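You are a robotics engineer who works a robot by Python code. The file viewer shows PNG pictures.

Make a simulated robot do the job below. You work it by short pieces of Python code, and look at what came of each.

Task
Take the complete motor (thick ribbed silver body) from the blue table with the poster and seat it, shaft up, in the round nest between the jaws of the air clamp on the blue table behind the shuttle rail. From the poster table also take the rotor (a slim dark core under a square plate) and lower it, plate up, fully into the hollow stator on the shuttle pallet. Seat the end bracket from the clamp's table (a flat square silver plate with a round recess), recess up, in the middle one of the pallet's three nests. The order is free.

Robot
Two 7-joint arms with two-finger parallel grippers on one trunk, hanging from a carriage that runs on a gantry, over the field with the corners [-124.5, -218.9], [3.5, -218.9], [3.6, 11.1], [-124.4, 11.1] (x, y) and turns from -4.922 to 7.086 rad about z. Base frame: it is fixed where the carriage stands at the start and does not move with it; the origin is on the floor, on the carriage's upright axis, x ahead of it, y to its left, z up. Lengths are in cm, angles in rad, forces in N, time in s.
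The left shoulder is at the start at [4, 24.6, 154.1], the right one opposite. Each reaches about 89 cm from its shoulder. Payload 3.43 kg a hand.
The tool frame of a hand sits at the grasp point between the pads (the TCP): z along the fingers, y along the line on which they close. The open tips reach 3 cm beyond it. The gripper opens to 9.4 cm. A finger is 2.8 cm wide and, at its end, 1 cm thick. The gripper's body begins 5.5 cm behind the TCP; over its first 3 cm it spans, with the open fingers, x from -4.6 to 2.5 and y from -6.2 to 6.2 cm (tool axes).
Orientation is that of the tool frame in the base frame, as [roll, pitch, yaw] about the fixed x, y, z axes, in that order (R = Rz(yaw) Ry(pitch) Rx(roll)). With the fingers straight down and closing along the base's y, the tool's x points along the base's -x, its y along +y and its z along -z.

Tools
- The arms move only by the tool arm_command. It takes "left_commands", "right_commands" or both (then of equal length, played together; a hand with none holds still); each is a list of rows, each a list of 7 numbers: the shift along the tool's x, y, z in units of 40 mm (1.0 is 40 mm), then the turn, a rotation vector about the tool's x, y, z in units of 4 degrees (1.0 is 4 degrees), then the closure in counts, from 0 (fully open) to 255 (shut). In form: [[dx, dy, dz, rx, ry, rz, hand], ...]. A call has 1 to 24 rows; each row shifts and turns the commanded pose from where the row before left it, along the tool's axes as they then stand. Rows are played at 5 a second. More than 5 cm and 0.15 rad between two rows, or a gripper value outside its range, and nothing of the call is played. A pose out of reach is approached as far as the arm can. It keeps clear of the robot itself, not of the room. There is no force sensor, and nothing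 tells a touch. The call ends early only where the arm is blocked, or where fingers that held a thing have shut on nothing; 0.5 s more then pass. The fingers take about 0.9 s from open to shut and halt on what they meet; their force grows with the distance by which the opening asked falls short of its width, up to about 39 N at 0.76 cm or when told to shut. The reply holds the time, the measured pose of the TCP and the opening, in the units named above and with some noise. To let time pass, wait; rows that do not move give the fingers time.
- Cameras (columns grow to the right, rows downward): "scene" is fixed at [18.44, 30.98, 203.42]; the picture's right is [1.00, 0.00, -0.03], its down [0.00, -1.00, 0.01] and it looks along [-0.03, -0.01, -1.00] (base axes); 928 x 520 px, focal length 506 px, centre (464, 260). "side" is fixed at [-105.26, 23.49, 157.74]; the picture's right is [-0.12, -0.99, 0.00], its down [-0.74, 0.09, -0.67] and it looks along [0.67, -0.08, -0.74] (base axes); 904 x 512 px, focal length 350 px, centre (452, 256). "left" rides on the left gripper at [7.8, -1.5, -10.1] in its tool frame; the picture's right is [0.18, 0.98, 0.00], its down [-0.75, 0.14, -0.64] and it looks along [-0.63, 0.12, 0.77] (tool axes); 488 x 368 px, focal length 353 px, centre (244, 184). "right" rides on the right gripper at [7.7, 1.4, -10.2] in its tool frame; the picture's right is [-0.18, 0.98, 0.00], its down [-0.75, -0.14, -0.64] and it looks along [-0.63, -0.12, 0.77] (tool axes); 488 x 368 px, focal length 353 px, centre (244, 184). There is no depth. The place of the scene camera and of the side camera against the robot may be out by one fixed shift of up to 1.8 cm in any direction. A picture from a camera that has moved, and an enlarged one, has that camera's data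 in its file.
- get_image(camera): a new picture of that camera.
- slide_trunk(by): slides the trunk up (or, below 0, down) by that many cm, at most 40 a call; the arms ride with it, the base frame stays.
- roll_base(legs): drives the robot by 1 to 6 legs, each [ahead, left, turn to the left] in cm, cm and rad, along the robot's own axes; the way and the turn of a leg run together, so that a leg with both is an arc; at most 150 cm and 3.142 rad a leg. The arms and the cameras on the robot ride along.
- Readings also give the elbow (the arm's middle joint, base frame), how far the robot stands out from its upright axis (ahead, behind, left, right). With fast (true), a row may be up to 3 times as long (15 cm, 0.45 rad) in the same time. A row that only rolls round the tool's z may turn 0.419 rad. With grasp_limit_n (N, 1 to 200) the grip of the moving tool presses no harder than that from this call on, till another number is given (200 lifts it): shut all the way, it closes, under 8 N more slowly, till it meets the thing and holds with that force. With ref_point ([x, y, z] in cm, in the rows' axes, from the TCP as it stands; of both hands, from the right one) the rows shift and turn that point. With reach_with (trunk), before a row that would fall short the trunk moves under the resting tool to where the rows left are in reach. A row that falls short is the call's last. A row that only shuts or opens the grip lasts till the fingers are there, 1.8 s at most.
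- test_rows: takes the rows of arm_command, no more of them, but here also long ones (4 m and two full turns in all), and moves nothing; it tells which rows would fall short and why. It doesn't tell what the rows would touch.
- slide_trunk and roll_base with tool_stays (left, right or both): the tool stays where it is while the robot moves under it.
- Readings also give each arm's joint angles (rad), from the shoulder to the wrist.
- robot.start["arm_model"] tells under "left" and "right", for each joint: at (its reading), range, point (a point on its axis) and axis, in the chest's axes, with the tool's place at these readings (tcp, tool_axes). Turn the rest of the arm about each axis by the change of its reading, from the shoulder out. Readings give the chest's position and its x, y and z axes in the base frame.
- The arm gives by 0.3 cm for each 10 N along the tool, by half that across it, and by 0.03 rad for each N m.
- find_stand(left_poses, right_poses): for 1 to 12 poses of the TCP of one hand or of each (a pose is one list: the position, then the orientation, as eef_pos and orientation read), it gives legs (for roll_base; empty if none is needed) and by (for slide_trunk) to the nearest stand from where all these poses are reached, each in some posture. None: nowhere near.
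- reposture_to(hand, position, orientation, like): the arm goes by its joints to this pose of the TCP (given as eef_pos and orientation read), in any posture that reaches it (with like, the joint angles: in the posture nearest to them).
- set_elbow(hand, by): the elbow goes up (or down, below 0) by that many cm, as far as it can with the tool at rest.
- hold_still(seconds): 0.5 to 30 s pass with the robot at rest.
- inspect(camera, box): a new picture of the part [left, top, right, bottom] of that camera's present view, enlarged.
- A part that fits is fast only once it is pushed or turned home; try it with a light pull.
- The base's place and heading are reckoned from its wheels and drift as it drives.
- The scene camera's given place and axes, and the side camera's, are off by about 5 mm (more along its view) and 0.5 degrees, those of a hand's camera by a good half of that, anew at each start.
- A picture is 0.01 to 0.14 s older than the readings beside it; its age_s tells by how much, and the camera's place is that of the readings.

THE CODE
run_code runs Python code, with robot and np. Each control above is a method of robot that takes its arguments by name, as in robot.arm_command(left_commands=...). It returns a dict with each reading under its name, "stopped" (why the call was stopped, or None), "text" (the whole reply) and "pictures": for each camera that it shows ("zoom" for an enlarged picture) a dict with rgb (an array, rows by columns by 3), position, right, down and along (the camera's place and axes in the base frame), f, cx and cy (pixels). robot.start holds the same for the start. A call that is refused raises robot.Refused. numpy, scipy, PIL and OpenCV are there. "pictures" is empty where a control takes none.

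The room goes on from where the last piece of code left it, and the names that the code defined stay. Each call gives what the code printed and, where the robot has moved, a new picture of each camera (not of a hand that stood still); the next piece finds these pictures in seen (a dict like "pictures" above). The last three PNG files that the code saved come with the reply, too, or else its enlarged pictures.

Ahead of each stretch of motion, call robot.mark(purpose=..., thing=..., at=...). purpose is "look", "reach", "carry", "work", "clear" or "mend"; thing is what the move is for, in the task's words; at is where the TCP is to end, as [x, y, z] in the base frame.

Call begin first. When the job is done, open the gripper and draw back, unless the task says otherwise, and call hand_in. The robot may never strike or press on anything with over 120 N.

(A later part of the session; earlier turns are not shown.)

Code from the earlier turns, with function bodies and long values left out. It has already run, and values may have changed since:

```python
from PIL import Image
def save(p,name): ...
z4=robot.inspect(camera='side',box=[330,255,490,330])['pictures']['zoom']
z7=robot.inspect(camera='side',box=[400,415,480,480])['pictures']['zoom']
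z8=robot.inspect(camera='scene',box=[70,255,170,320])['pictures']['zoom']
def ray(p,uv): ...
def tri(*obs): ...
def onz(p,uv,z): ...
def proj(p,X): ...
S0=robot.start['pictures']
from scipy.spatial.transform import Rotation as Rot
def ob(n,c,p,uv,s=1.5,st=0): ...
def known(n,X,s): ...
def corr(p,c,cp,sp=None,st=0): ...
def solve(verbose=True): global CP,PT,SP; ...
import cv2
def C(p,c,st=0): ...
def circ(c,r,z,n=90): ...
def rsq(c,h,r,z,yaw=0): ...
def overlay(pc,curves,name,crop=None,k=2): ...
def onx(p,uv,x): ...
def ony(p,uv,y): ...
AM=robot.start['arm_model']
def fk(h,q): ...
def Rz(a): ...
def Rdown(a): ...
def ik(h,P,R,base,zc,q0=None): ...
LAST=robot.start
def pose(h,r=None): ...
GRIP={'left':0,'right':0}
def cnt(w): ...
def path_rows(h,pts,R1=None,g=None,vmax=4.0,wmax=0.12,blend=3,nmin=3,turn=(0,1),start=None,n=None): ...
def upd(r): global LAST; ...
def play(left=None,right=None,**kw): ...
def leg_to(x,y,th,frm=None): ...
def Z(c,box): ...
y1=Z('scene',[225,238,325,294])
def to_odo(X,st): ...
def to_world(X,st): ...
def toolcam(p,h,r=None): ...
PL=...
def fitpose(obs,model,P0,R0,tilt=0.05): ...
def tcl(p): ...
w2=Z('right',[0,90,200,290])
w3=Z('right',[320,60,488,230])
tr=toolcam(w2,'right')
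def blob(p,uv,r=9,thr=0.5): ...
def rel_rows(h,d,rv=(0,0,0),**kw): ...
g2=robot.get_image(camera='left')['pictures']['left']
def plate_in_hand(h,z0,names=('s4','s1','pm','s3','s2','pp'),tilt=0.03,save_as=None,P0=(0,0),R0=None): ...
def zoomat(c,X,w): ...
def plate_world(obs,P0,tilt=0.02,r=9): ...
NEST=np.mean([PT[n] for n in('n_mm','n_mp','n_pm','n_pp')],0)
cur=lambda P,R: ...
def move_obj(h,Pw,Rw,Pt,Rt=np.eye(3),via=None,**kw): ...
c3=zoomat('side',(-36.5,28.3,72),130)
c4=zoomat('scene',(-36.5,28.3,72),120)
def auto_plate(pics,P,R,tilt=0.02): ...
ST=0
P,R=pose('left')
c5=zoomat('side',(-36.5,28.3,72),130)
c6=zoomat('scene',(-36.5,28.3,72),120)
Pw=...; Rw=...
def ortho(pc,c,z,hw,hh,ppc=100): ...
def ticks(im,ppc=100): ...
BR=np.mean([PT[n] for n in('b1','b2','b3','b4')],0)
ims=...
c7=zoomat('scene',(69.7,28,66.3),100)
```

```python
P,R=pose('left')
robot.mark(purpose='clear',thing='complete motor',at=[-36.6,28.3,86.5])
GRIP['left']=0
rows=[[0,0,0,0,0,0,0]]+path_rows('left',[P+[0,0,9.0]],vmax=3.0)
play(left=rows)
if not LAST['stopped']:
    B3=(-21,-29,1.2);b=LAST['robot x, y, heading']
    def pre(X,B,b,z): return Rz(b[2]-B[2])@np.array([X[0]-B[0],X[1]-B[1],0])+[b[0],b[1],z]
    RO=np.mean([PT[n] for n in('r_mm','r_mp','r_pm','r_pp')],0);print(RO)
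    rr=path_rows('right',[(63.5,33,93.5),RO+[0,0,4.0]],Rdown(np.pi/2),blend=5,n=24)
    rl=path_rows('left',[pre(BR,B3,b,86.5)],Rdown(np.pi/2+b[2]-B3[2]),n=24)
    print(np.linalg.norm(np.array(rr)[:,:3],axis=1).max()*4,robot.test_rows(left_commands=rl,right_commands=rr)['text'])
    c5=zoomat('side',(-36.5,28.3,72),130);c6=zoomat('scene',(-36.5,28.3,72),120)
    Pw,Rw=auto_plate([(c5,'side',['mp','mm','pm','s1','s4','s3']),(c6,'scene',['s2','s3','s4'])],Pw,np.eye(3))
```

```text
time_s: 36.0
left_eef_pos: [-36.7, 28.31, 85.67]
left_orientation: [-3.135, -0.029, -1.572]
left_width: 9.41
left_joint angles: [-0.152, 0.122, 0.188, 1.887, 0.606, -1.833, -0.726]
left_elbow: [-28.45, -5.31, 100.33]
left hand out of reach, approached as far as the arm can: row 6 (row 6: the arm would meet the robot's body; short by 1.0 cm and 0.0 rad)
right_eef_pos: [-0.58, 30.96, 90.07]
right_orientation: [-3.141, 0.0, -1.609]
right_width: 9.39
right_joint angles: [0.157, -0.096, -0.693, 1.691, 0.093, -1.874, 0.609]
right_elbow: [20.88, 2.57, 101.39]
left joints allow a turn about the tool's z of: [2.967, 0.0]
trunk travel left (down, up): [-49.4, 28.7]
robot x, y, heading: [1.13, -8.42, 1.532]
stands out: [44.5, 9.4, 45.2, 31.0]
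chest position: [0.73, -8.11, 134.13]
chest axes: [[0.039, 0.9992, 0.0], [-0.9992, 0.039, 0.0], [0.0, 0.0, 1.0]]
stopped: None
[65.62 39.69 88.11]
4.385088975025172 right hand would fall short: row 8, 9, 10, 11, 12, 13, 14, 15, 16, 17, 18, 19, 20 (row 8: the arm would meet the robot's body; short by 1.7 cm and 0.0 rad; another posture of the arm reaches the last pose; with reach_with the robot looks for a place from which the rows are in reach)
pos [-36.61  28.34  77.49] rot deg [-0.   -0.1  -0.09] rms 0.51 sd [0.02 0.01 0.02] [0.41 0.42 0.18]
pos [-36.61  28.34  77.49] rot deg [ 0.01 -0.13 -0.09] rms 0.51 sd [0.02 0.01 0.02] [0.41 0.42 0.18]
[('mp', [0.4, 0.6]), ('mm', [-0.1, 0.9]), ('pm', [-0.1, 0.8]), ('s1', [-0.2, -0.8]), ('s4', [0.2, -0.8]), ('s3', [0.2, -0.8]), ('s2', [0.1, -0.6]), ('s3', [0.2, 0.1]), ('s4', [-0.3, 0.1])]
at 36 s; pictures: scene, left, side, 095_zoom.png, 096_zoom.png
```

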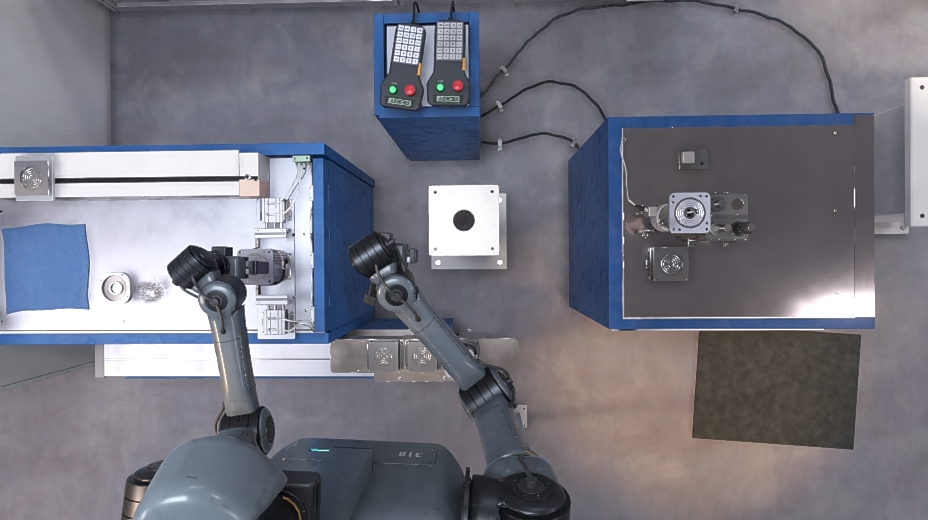

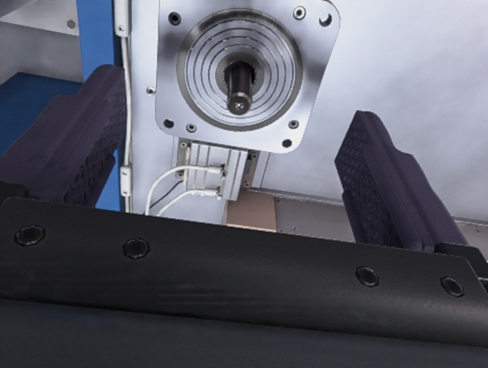

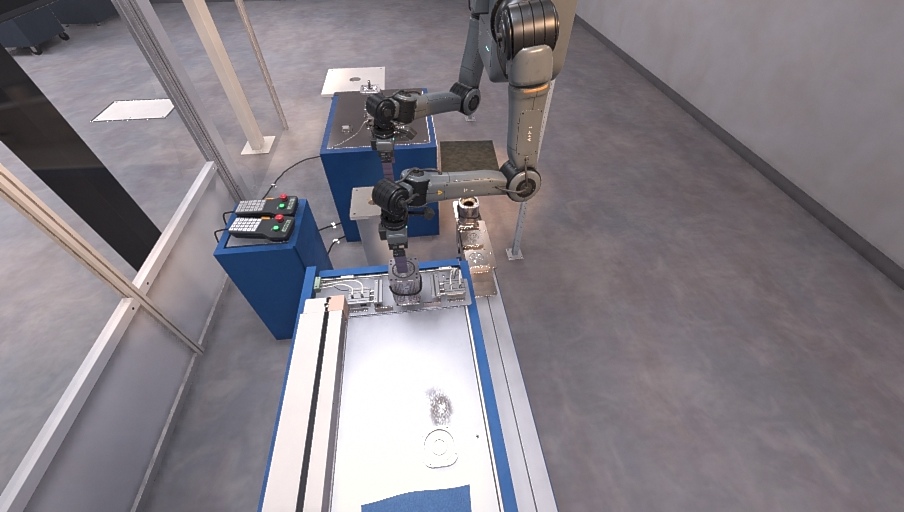

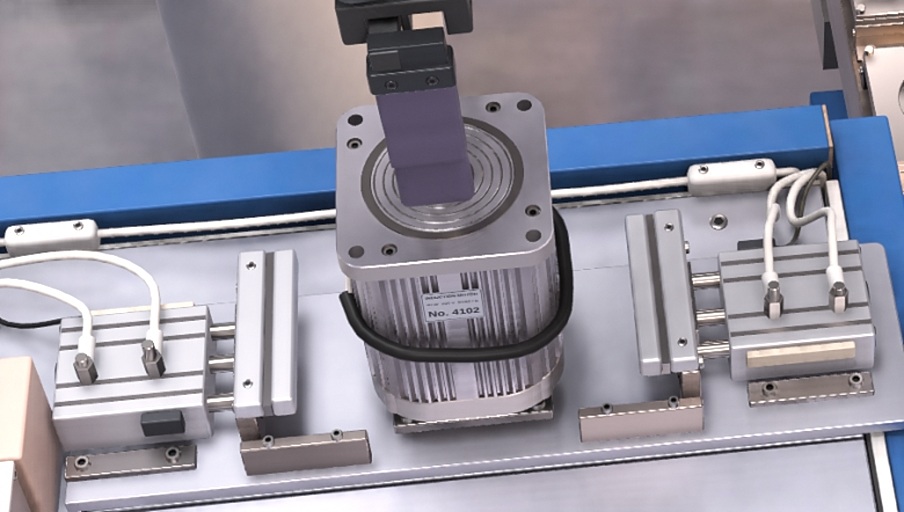

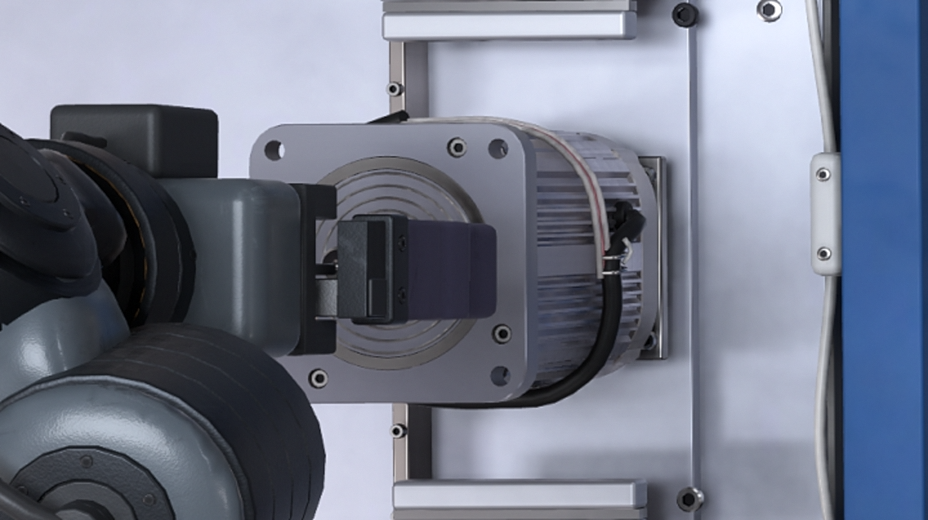

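```python
rr=path_rows('right',[(35,39.7,91.5),RO+[0,0,3.85]],Rdown(0),blend=15,n=24,turn=(0,.9))
rl=path_rows('left',[pre(BR,B3,b,85.7)],Rdown(np.pi/2+b[2]-B3[2]),n=24)
print(np.linalg.norm(np.array(rr)[:,:3],axis=1).max()*4,robot.test_rows(left_commands=rl,right_commands=rr)['text'])
STAT=np.mean([PT[n] for n in('s1','s2','s3','s4')],0);print(STAT,pre(STAT,B3,b,93))
def long_rows(h,wps):
    P,R=pose(h);rows=[]
    for Pn,Rn in wps:
        Pn=np.array(Pn,float);rows.append([*map(float,R.T@(Pn-P)/4),*map(float,np.degrees(Rot.from_matrix(R.T@Rn).as_rotvec())/4),float(GRIP[h])]);P,R=Pn,Rn
    return rows
print(robot.test_rows(right_commands=long_rows('right',[((35,39.7,91.5),Rdown(.6)),(RO+[0,0,3.85],Rdown(0)),(RO+[0,0,1.8],Rdown(0)),(RO+[0,0,5],Rdown(0)),(RO+[-10,0,5],Rdown(0)),(pre(STAT,B3,b,90),Rdown(b[2]-B3[2]))]))['text'])
```

```text
4.186556929742766 every row is in reach
[13.21  0.46 60.12] [23.87 30.58 93.  ]
every row is in reach
at 36 s; pictures: scene, side
```

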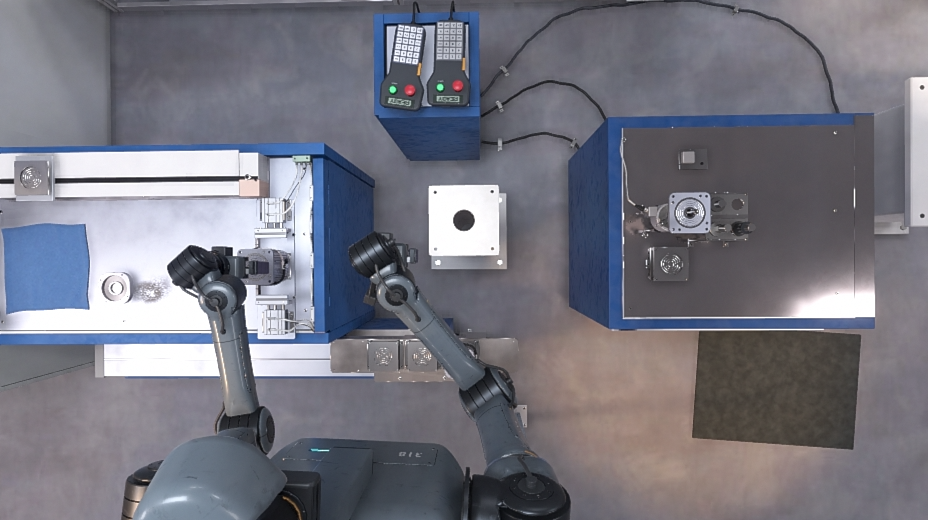

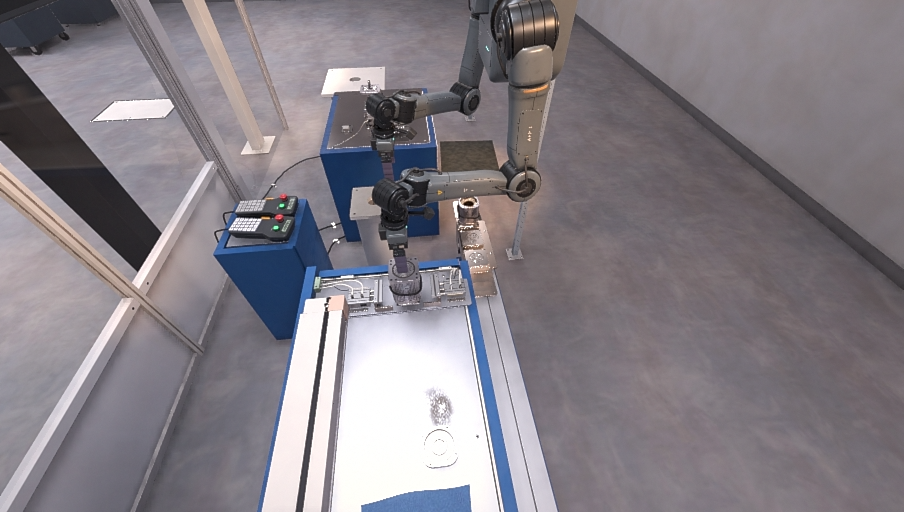

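```python
robot.mark(purpose='reach',thing='rotor',at=[65.6,39.7,89.9])
play(left=rl,right=rr)
e1=robot.get_image(camera='right')['pictures']['right']
e2=zoomat('side',RO,70);save(e2,'o1.png')
e3=zoomat('scene',RO,120);save(e3,'o2.png')
Image.fromarray(e1['rgb'][:260]).resize((1464,780),Image.BICUBIC).save('o3.png')
```

```text
time_s: 41.0
left_eef_pos: [-73.08, 20.37, 85.83]
left_orientation: [3.137, 0.002, -1.236]
left_width: 9.41
left_joint angles: [0.223, 0.449, 1.033, 1.129, 0.414, -1.627, -1.129]
left_elbow: [-40.14, 5.74, 105.8]
right_eef_pos: [65.59, 39.68, 92.0]
right_orientation: [-3.14, -0.005, -3.136]
right_width: 9.39
right_joint angles: [0.586, 0.417, 0.49, 0.97, 0.347, -1.684, 0.552]
right_elbow: [41.44, 13.02, 110.21]
left joints allow a turn about the tool's z of: [4.363, -6.283]
right joints allow a turn about the tool's z of: [3.491, -5.236]
trunk travel left (down, up): [-49.4, 28.7]
robot x, y, heading: [1.13, -8.42, 1.532]
stands out: [56.7, 9.4, 81.2, 68.3]
chest position: [0.72, -8.11, 134.12]
chest axes: [[0.039, 0.9992, 0.0], [-0.9992, 0.039, 0.0], [0.0, 0.0, 1.0]]
stopped: None
at 41 s; pictures: scene, right, left, side, o1.png, o2.png, o3.png
```

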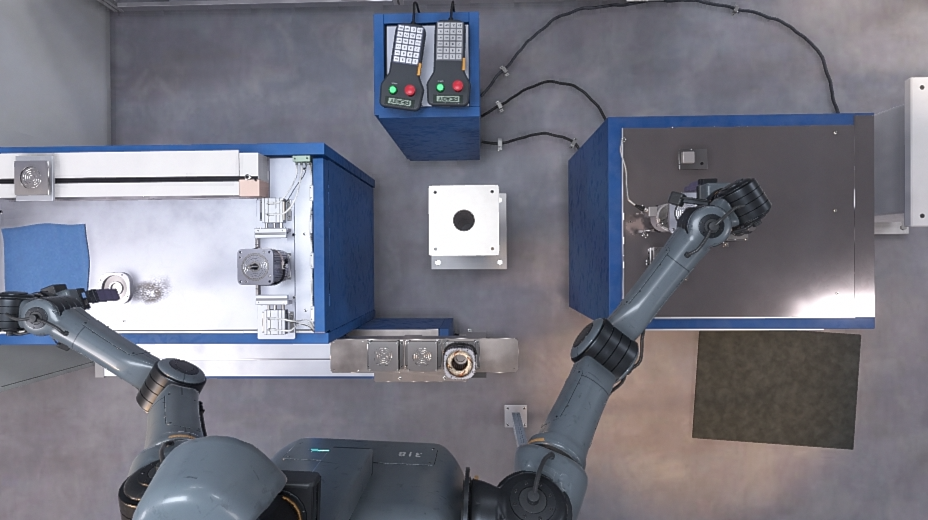

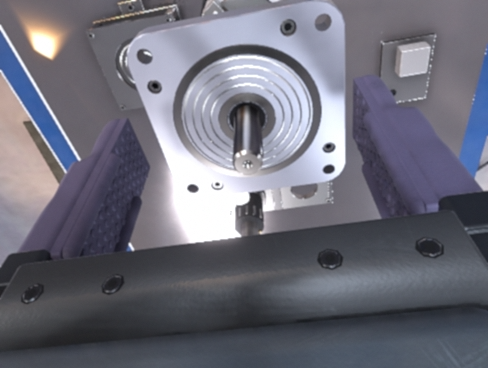

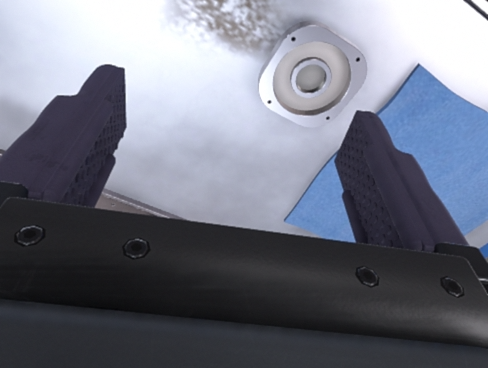

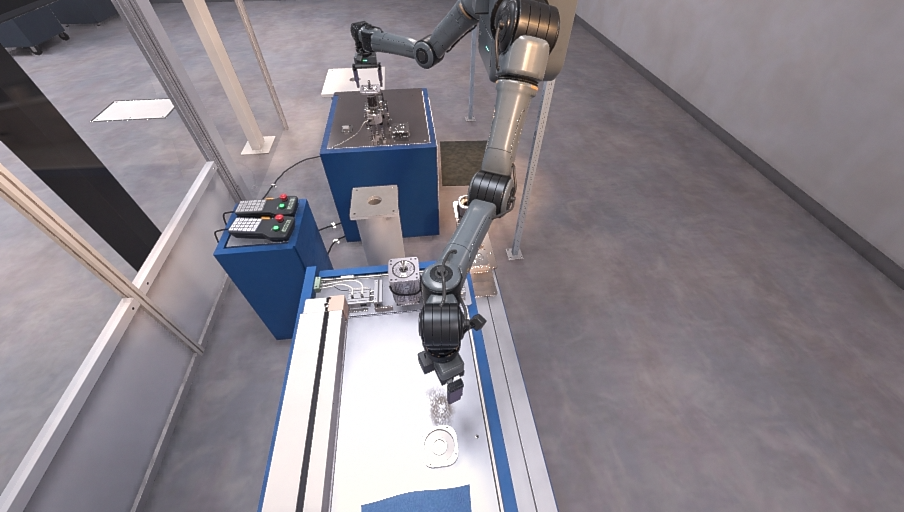

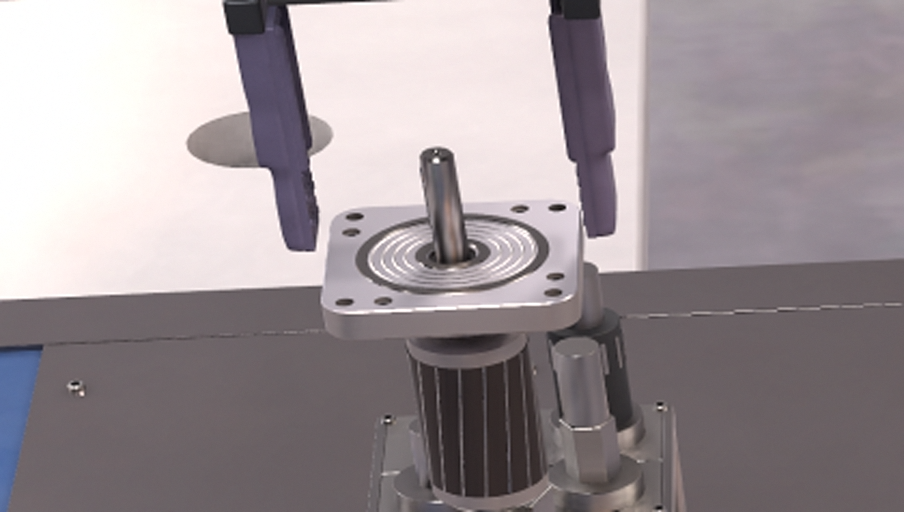

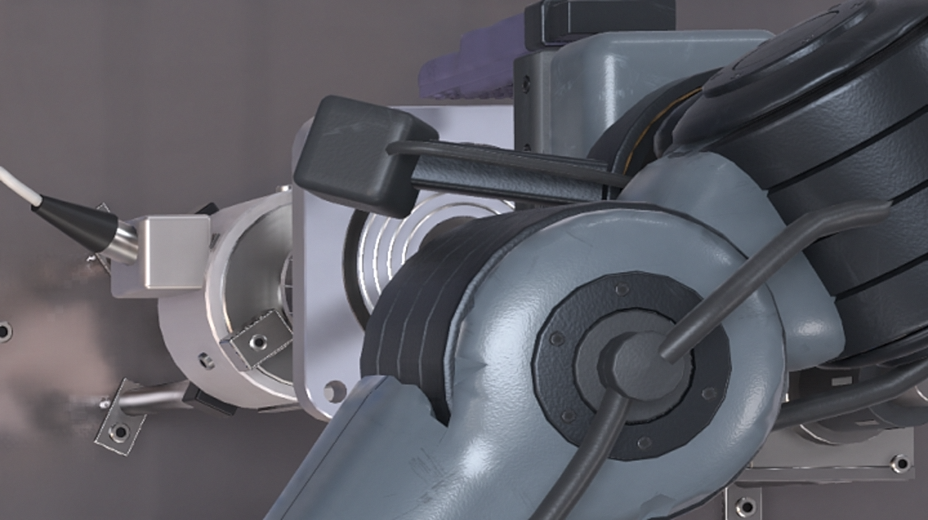

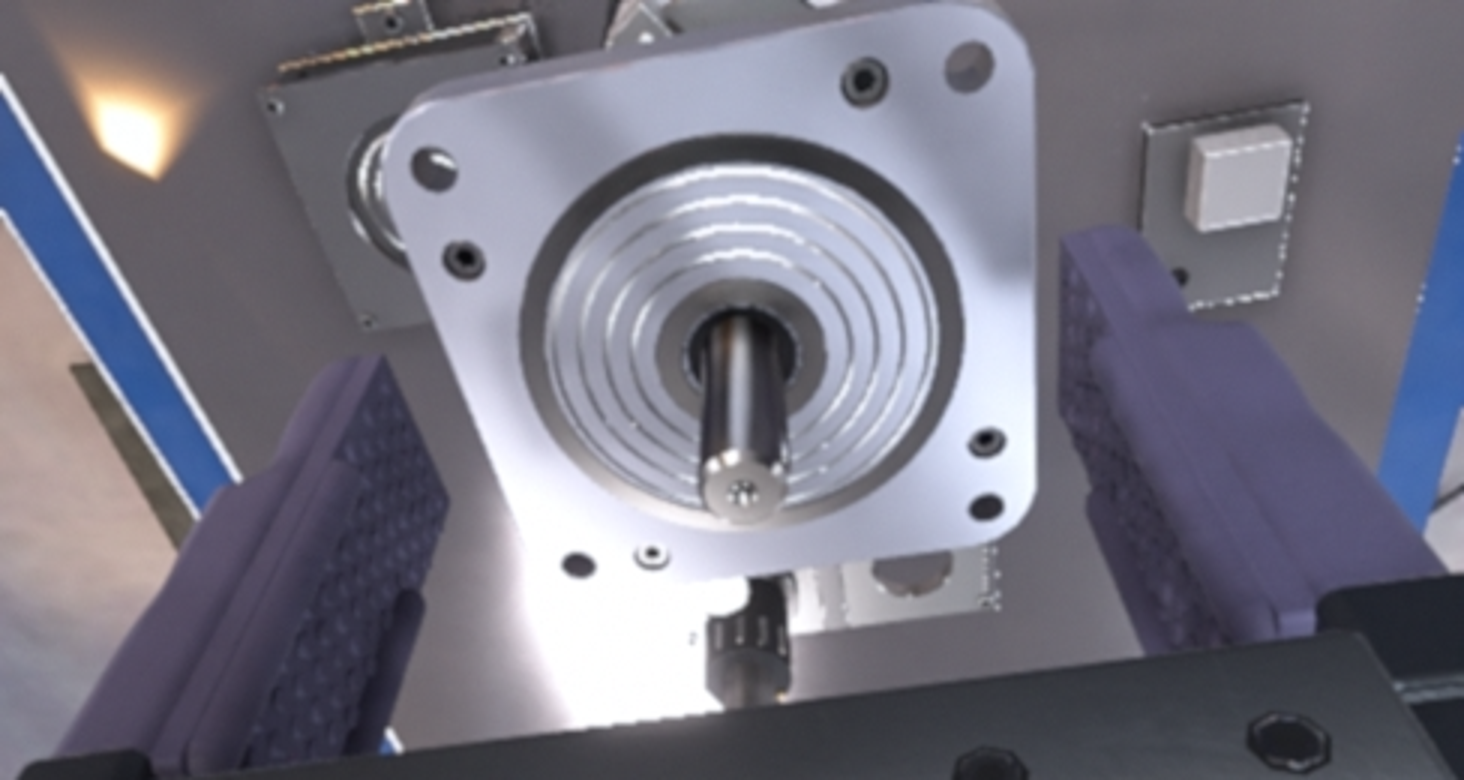

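```python
tcs=[toolcam(e1,'right'),toolcam(S0['right'],'right',robot.start),tr]
print([t['position'] for t in tcs])
Rm_=Rot.from_matrix([np.stack([t['right'],t['down'],t['along']],1) for t in tcs]).mean().as_matrix()
TCR=dict(position=np.mean([t['position'] for t in tcs],0),right=Rm_[:,0],down=Rm_[:,1],along=Rm_[:,2])
def tcr(p): return dict(TCR,f=p['f'],cx=p['cx'],cy=p['cy'],rgb=p['rgb'])
pc=tcr(e1)
print('R tips',[onz(tcr(p),u,3.0) for p,u in [(w2,(352/1.5,78/1.5)),(w3,(1028/1.5-488,59/1.5))]])
print('L tips',[onz(tcl(g2),np.array(u)/3-.33,3.0) for u in [(374,205),(1073,331)]])
print('R rail',[onx(pc,u,2.5) for u in [(33,293),(113,284),(330,259),(429,247)]])
print('L rail',[onx(tcl(g2),u,2.5) for u in [(30,235),(136,248),(367,276),(453,287)]])
uv={'mm':(435,168),'s4':(464,259),'s1':(864,80),'mp':(969,66),'pm':(578,565),'s3':(652,553),'s2':(987,440),'pp':(986,507),'top':(743,493)}
Pr,Rr=fitpose([(pc,n,np.array(u)/3-.33) for n,u in uv.items()],PL,(0,0,4),Rdown(0),0.01)
ps=C(e2,'side');print(onx(ps,(314,251),64.3),onx(ps,(589,237),64.3),onx(ps,(287,250),64.5),onx(ps,(616,233),64.5))
```

```text
[array([  7.72,   1.54, -10.43]), array([  7.79,   1.33, -10.36]), array([  7.66,   1.37, -10.26])]
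R tips [array([ 1.22, -4.82,  3.  ]), array([1.27, 4.65, 3.  ])]
L tips [array([ 1.47, -4.79,  3.  ]), array([1.43, 4.83, 3.  ])]
R rail [array([ 2.5 , -3.75, -6.42]), array([ 2.5 , -2.08, -6.42]), array([ 2.5 ,  2.  , -6.42]), array([ 2.5 ,  3.68, -6.41])]
L rail [array([ 2.5 , -3.98, -6.37]), array([ 2.5 , -2.2 , -6.38]), array([ 2.5 ,  2.13, -6.41]), array([ 2.5 ,  3.92, -6.43])]
pos [-0.38  0.07  4.18] rot deg [-0.17  0.26  0.07] rms 0.48 sd [0.03 0.02 0.05] [0.37 0.37 0.22]
[64.3  44.36 88.97] [64.3  34.7  89.02] [64.5  45.31 88.96] [64.5  33.74 89.04]
at 41 s; pictures: none, as the robot has not moved
```

```python
TCR['position']=TCR['position']+[0.18,0.085,-0.2]
lb=robot.get_image(camera='left')['pictures']['left'];lb2=Z('left',[240,15,390,135])
play(right=rel_rows('right',[[-0.2,0.155,0.35],[-0.2,0.155,2.15]],(0.05,0.2,0),n=5,blend=.3)+[[0,0,0,0,0,0,255]])
ALL=('mm','mp','s4','s1','s2','s3','pm','pp')
Pr,Rr=plate_in_hand('right',1.83,names=ALL,tilt=0.02,save_as='o1.png')
e4=zoomat('side',RO-[0,0,4],80);save(e4,'o2.png')
```

```text
time_s: 43.5
left_eef_pos: [-73.05, 20.38, 85.82]
left_orientation: [3.137, 0.002, -1.236]
left_width: 9.41
left_joint angles: [0.223, 0.447, 1.033, 1.131, 0.414, -1.627, -1.129]
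left_elbow: [-40.21, 5.33, 105.88]
right_eef_pos: [65.9, 40.04, 89.93]
right_orientation: [-3.139, -0.003, 3.139]
right_width: 8.95
right_joint angles: [0.604, 0.414, 0.508, 0.892, 0.337, -1.613, 0.553]
right_elbow: [41.6, 13.48, 110.92]
right joints allow a turn about the tool's z of: [3.491, -5.061]
trunk travel left (down, up): [-49.4, 28.7]
robot x, y, heading: [1.13, -8.42, 1.532]
stands out: [56.6, 9.4, 81.1, 68.5]
chest position: [0.72, -8.1, 134.13]
chest axes: [[0.039, 0.9992, 0.0001], [-0.9992, 0.039, 0.0], [0.0, -0.0001, 1.0]]
stopped: None
pos [ 0.03 -0.04  1.84] rot deg [-0.57  0.31 -0.38] rms 0.51 sd [0.03 0.02 0.05] [0.54 0.47 0.22]
pos [ 0.03 -0.04  1.84] rot deg [-0.58  0.32 -0.37] rms 0.51 sd [0.03 0.02 0.05] [0.54 0.46 0.22]
at 44 s; pictures: scene, right, side, o1.png, o2.png
```

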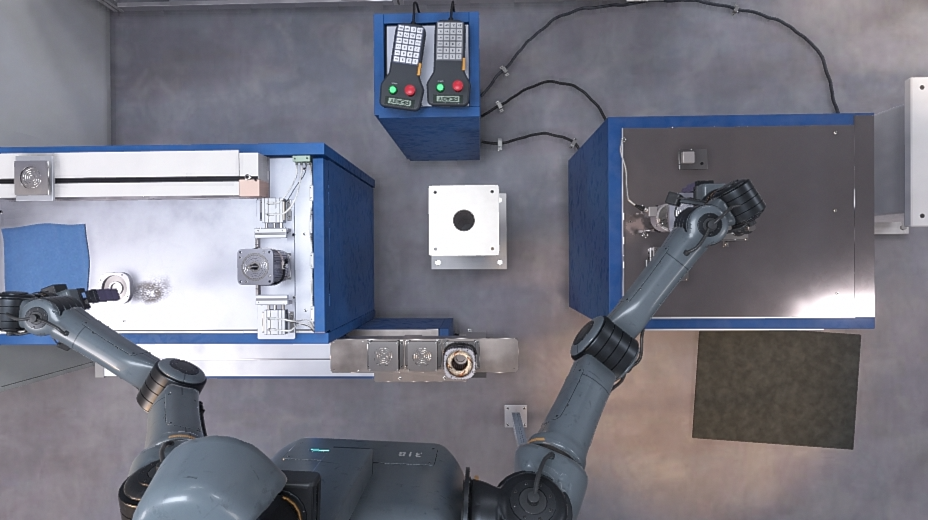

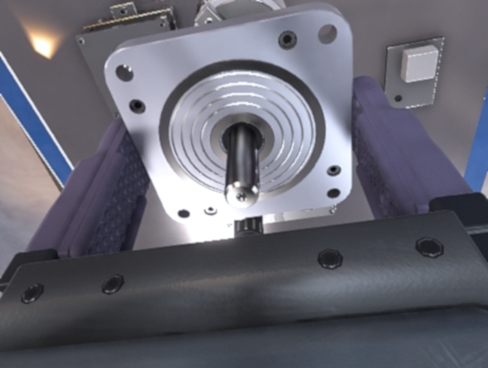

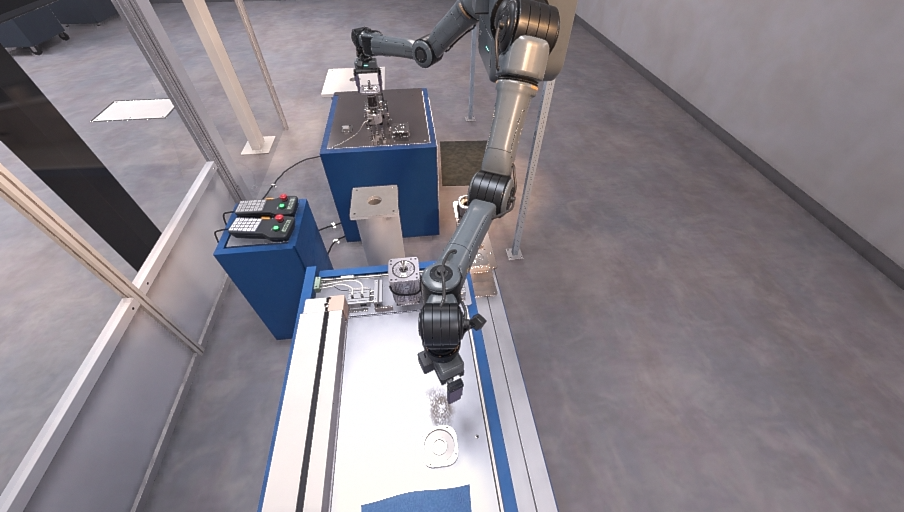

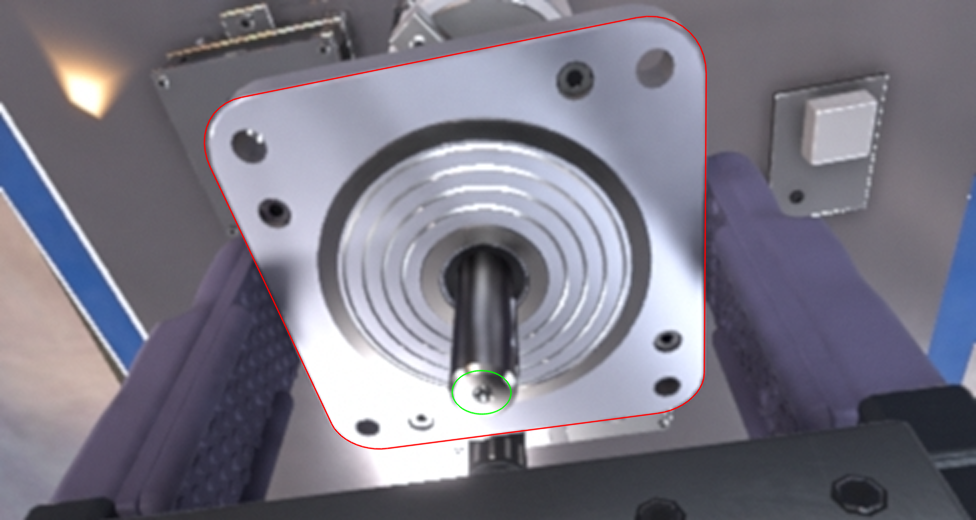

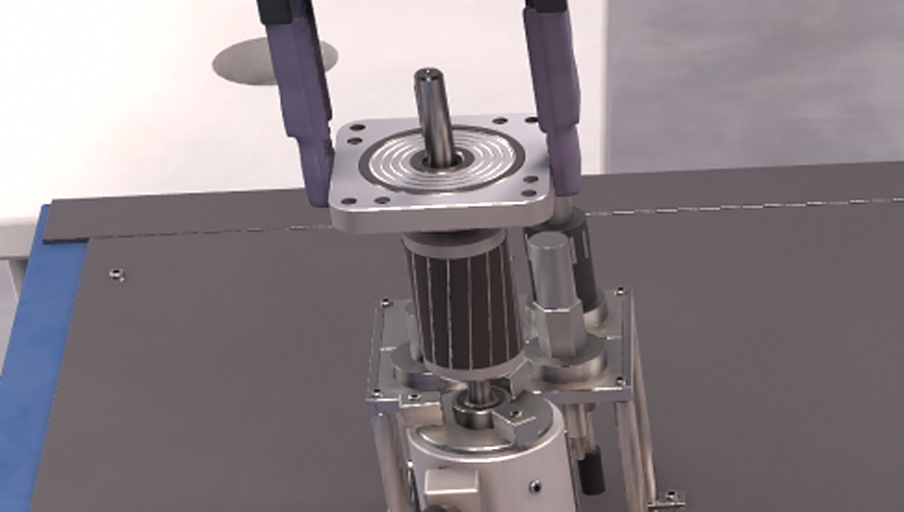

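```python
robot.mark(purpose='carry',thing='rotor',at=[13.2,0.45,62.9])
P,R=pose('right')
play(right=path_rows('right',[P+[0,0,3.5]],n=6))
Pr,Rr=plate_in_hand('right',1.84,names=ALL,tilt=0.02)
e5=zoomat('side',RO-[0,0,3],80);save(e5,'o2.png')
```

```text
time_s: 45.9
left_eef_pos: [-73.1, 20.32, 85.84]
left_orientation: [3.137, 0.001, -1.236]
left_width: 9.41
left_joint angles: [0.223, 0.447, 1.033, 1.131, 0.414, -1.627, -1.129]
left_elbow: [-40.21, 5.33, 105.88]
right_eef_pos: [65.9, 39.8, 93.37]
right_orientation: [-3.139, -0.003, 3.139]
right_width: 8.95
right_joint angles: [0.597, 0.431, 0.478, 0.983, 0.353, -1.714, 0.552]
right_elbow: [41.9, 13.5, 110.72]
right joints allow a turn about the tool's z of: [3.491, -5.236]
trunk travel left (down, up): [-49.4, 28.7]
robot x, y, heading: [1.13, -8.42, 1.532]
stands out: [56.5, 9.4, 81.2, 68.6]
chest position: [0.69, -8.14, 134.12]
chest axes: [[0.039, 0.9992, -0.0004], [-0.9992, 0.039, 0.0004], [0.0004, 0.0004, 1.0]]
stopped: None
pos [ 0.03 -0.04  1.84] rot deg [-0.58  0.23 -0.34] rms 0.48 sd [0.03 0.02 0.05] [0.54 0.47 0.22]
pos [ 0.03 -0.04  1.84] rot deg [-0.59  0.22 -0.34] rms 0.49 sd [0.03 0.02 0.05] [0.54 0.47 0.22]
at 46 s; pictures: scene, right, side, o2.png
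```

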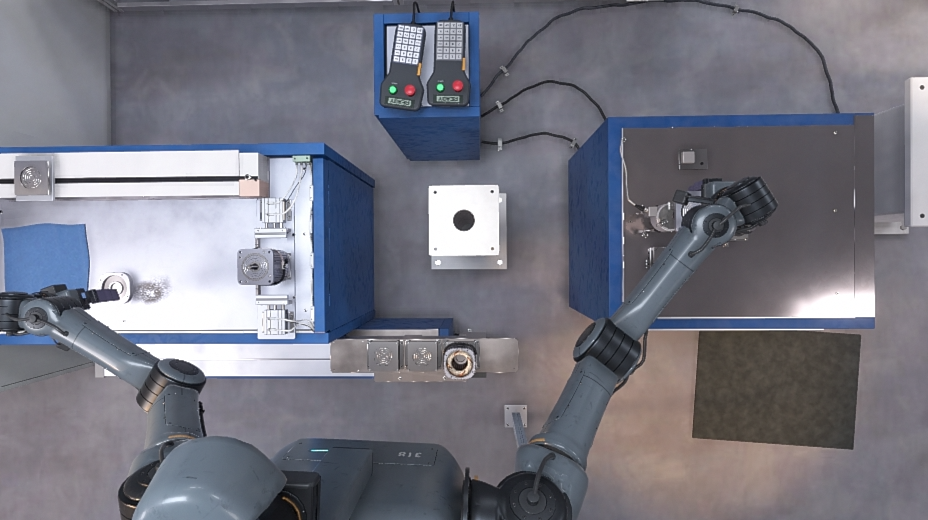

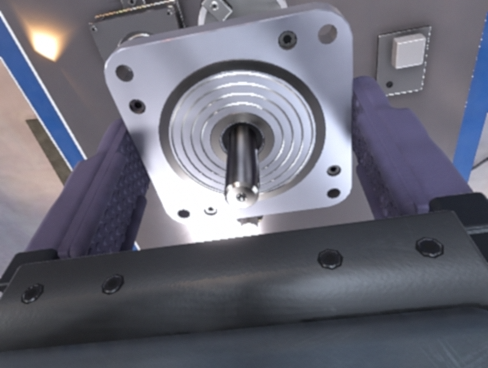

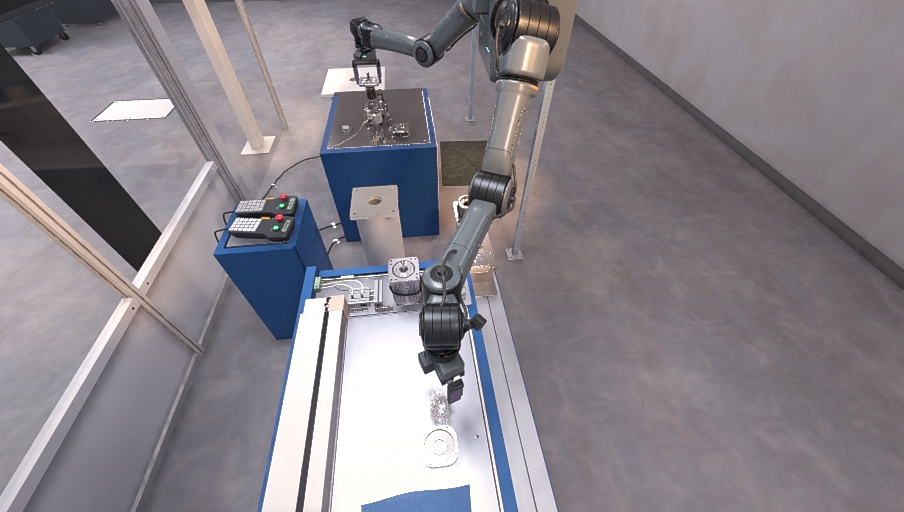

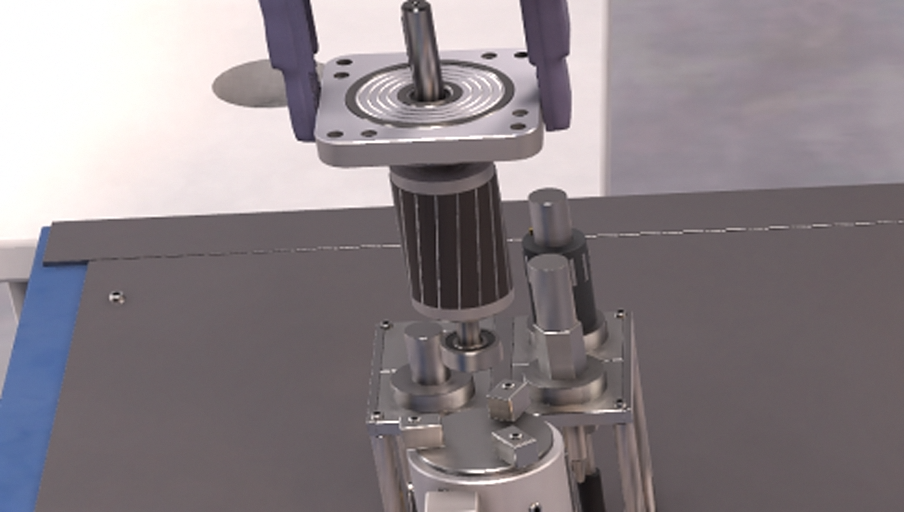

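```python
def ik2(h,P,R,base,zc,j2min=0.0):
    old=AM[h]['range'][1][0];AM[h]['range'][1][0]=j2min
    try: return ik(h,P,R,base,zc)
    finally: AM[h]['range'][1][0]=old
for B in [(-21,-29,1.2),(-23,-31,1.12),(-22,-32,1.05)]:
    print(B,Rz(B[2])[:2,:2]@[26,75.2]+B[:2])
    for nm,h,P,a in [('pre stator','right',(13.2,.45,75),0),('stator','right',(13.2,.45,62.8),0),('bracket','left',(-81.7,22.5,66.9),np.pi/2),('mid','left',(-36,13,75),0.6),('nest','left',(1.6,.45,52.4),0)]:
        print(' ',nm,*ik2(h,P,Rdown(a),B,118.5))
```

```text
(-21, -29, 1.2) [-81.67  22.48]
  pre stator [-0.06  0.04 -0.14  1.98  0.11 -1.92  1.24] 0.0 [  4.83 -33.49  84.52]
  stator [-0.08  0.02 -0.18  1.67  0.38 -1.58  1.  ] 0.01 [  3.62 -33.96  84.48]
  bracket [ 0.22  0.46  1.11  1.02 -0.01 -1.53 -0.78] 0.0 [-56.16  -2.84  90.42]
  mid [-0.24  0.02  0.09  2.15  0.12 -1.91 -0.8 ] 0.0 [-45.26 -20.8   84.88]
  nest [ 0.49  0.02 -1.26  1.05 -0.78 -0.93  0.74] 5.01 [-34.3   -1.62  88.95]
(-23, -31, 1.12) [-79.36  25.17]
  pre stator [ 0.07  0.02 -0.19  1.84  0.11 -1.91  1.2 ] 0.0 [  3.52 -33.25  84.94]
  stator [ 0.14  0.02  0.01  1.42 -1.04 -1.55  2.16] 0.01 [  4.94 -31.39  85.4 ]
  bracket [ 0.18  0.46  1.18  1.05 -0.01 -1.54 -0.77] 0.0 [-56.54  -3.27  90.11]
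  mid [-0.23  0.02  0.14  2.14  0.15 -1.92 -0.79] 0.0 [-46.44 -20.42  84.82]
  nest [ 0.55  0.02 -1.26  0.98 -0.81 -0.86  0.82] 4.78 [-33.27  -0.98  90.06]
(-22, -32, 1.05) [-74.29  27.97]
  pre stator [ 0.15  0.02 -0.32  1.76  0.21 -1.9   1.17] 0.0 [  5.06 -33.69  85.44]
  stator [ 0.22  0.02 -0.13  1.32 -1.04 -1.51  2.21] 0.0 [  6.84 -31.75  86.17]
  bracket [ 0.14  0.52  1.29  0.98 -0.01 -1.52 -0.8 ] 0.0 [-55.84  -2.4   91.01]
  mid [-0.26  0.02  0.23  2.16  0.23 -1.91 -0.88] 0.0 [-45.46 -20.66  85.01]
  nest [ 0.57  0.02 -1.22  0.91 -0.86 -0.85  0.85] 2.48 [-29.84  -0.72  90.53]
at 46 s; pictures: none, as the robot has not moved
```

```python
B3=(-24,-39,0.98);b=LAST['robot x, y, heading']
for nm,h,P,a,zc in [('pre stator','right',(13.2,.45,75),0,118),('stator','right',(13.2,.45,62.8),0,118),('bracket','left',(-81.7,22.5,66.9),np.pi/2,118),('mid','left',(-36,14,74.5),0.6,118),('pre nest','left',(1.6,.45,70),0,118),('nest','left',(1.6,.45,52.4),0,108)]:
    print(' ',nm,*ik2(h,P,Rdown(a),B3,zc,-0.05))
w=pre(STAT,B3,b,91.3);print(w)
rr=path_rows('right',[(55,40.5,93.4),w],Rdown(b[2]-B3[2]),vmax=3.8,blend=5)
t=robot.test_rows(right_commands=rr)['text'];print(len(rr),t)
if t.startswith('every row'):
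    play(right=rr)
    if not LAST['stopped']:
        upd(robot.roll_base(legs=[leg_to(*B3)]))
    Pr,Rr=plate_in_hand('right',1.84,names=ALL,tilt=0.02)
```

```text
pre stator [ 0.57 -0.03 -0.69  1.23  1.2  -1.92  0.42] 0.02 [  7.42 -30.98  90.76]
  stator [ 0.5  -0.03 -0.31  0.96 -0.77 -1.4   2.03] 0.0 [  7.55 -32.63  89.76]
  bracket [ 0.21  0.67  1.25  0.74 -0.01 -1.43 -0.72] 0.0 [-58.25  -3.95  94.  ]
  mid [-0.04 -0.03  0.43  1.97 -0.03 -1.92 -0.78] 0.0 [-41.61 -20.54  84.01]
  pre nest [ 0.5  -0.03 -1.    1.3   1.45 -1.96 -1.48] 2.59 [-29.3   -9.25  89.21]
  nest [ 0.57 -0.03 -0.67  0.95 -1.17 -1.22  0.76] 0.0 [-28.5   -6.81  80.8 ]
[12.12 44.69 91.3 ]
22 every row is in reach
time_s: 50.5
left_eef_pos: [-73.07, 20.32, 85.81]
left_orientation: [3.137, 0.001, -1.236]
left_width: 9.41
left_joint angles: [0.223, 0.447, 1.033, 1.131, 0.414, -1.627, -1.129]
left_elbow: [-40.21, 5.33, 105.88]
right_eef_pos: [12.23, 44.52, 91.36]
right_orientation: [3.137, -0.001, -2.589]
right_width: 8.95
right_joint angles: [0.41, -0.065, -0.426, 1.419, 0.431, -1.84, 0.979]
right_elbow: [22.55, 10.55, 104.06]
right joints allow a turn about the tool's z of: [2.618, -1.047]
trunk travel left (down, up): [-49.4, 28.7]
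robot x, y, heading: [1.13, -8.42, 1.532]
stands out: [59.0, 9.4, 81.2, 30.7]
chest position: [0.71, -8.14, 134.12]
chest axes: [[0.039, 0.9992, -0.0004], [-0.9992, 0.039, 0.0002], [0.0002, 0.0004, 1.0]]
stopped: None
time_s: 53.1
left_eef_pos: [-72.0, 24.64, 85.67]
left_orientation: [3.136, 0.0, -1.788]
left_width: 9.41
left_joint angles: [0.223, 0.447, 1.033, 1.131, 0.414, -1.627, -1.129]
left_elbow: [-52.06, -4.9, 105.7]
right_eef_pos: [13.2, 0.86, 91.42]
right_orientation: [3.136, -0.002, 3.141]
right_width: 8.95
right_joint angles: [0.412, -0.065, -0.426, 1.419, 0.431, -1.84, 0.979]
right_elbow: [4.3, -33.47, 104.35]
trunk travel left (down, up): [-49.4, 28.7]
robot x, y, heading: [-23.94, -38.49, 0.983]
stands out: [59.1, 9.4, 81.1, 30.7]
chest position: [-24.13, -38.43, 134.25]
chest axes: [[0.5568, 0.8306, 0.0001], [-0.8306, 0.5568, 0.0], [-0.0001, 0.0, 1.0]]
stopped: None
pos [ 0.02 -0.04  1.86] rot deg [-0.09  0.37 -0.3 ] rms 0.51 sd [0.03 0.02 0.05] [0.54 0.47 0.23]
pos [ 0.02 -0.04  1.86] rot deg [-0.12  0.39 -0.3 ] rms 0.51 sd [0.03 0.02 0.05] [0.54 0.47 0.23]
at 53 s; pictures: scene, right, left, side
```

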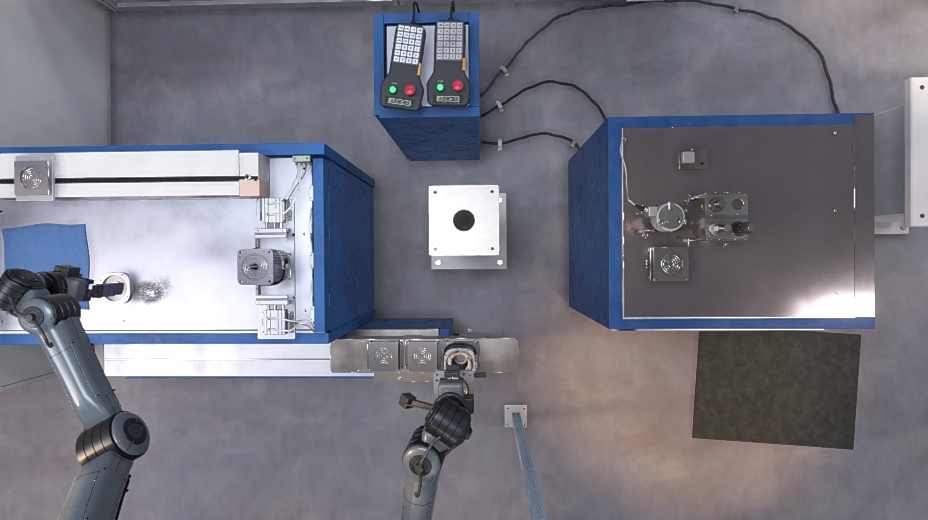

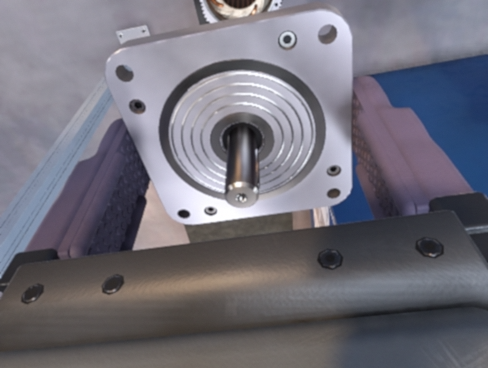

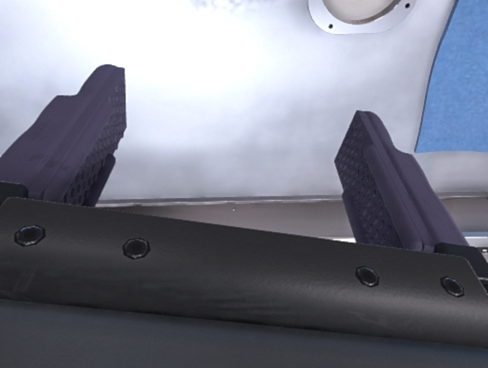

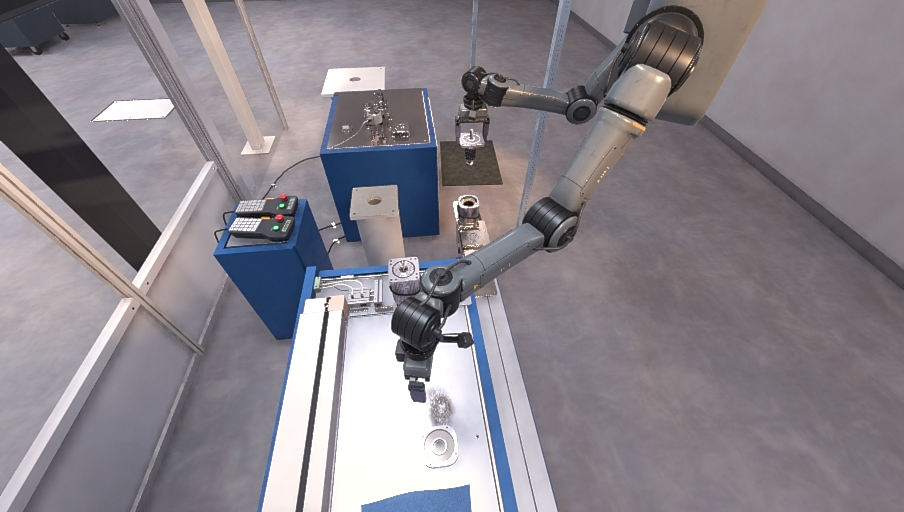

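```python
lb3=seen['left'];rb3=Z('right',[170,0,310,60])
upd(robot.slide_trunk(by=-16))
P,R=pose('right')
h1=zoomat('side',P-[0,0,10],140);h2=zoomat('scene',P-[0,0,6],110)
Pr,Rr=plate_in_hand('right',1.84,names=ALL,tilt=0.02)
```

```text
time_s: 55.6
left_eef_pos: [-72.14, 24.65, 69.92]
left_orientation: [3.134, 0.001, -1.788]
left_width: 9.41
left_joint angles: [0.223, 0.449, 1.035, 1.131, 0.405, -1.627, -1.122]
left_elbow: [-52.0, -5.26, 89.91]
right_eef_pos: [13.06, 0.76, 75.54]
right_orientation: [3.136, -0.002, 3.141]
right_width: 8.95
right_joint angles: [0.41, -0.066, -0.421, 1.421, 0.417, -1.84, 0.99]
right_elbow: [4.54, -33.48, 88.47]
trunk travel left (down, up): [-33.4, 44.7]
robot x, y, heading: [-23.98, -38.52, 0.983]
stands out: [59.1, 9.4, 81.2, 30.7]
chest position: [-24.27, -38.36, 118.22]
chest axes: [[0.557, 0.8305, -0.0003], [-0.8305, 0.557, 0.0002], [0.0003, 0.0001, 1.0]]
stopped: None
pos [ 0.02 -0.04  1.86] rot deg [-0.14  0.34 -0.3 ] rms 0.49 sd [0.03 0.02 0.05] [0.54 0.47 0.23]
pos [ 0.02 -0.04  1.86] rot deg [-0.16  0.32 -0.29] rms 0.5 sd [0.03 0.02 0.05] [0.54 0.47 0.23]
at 56 s; pictures: scene, right, left, side, 121_zoom.png, 123_zoom.png, 124_zoom.png
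```

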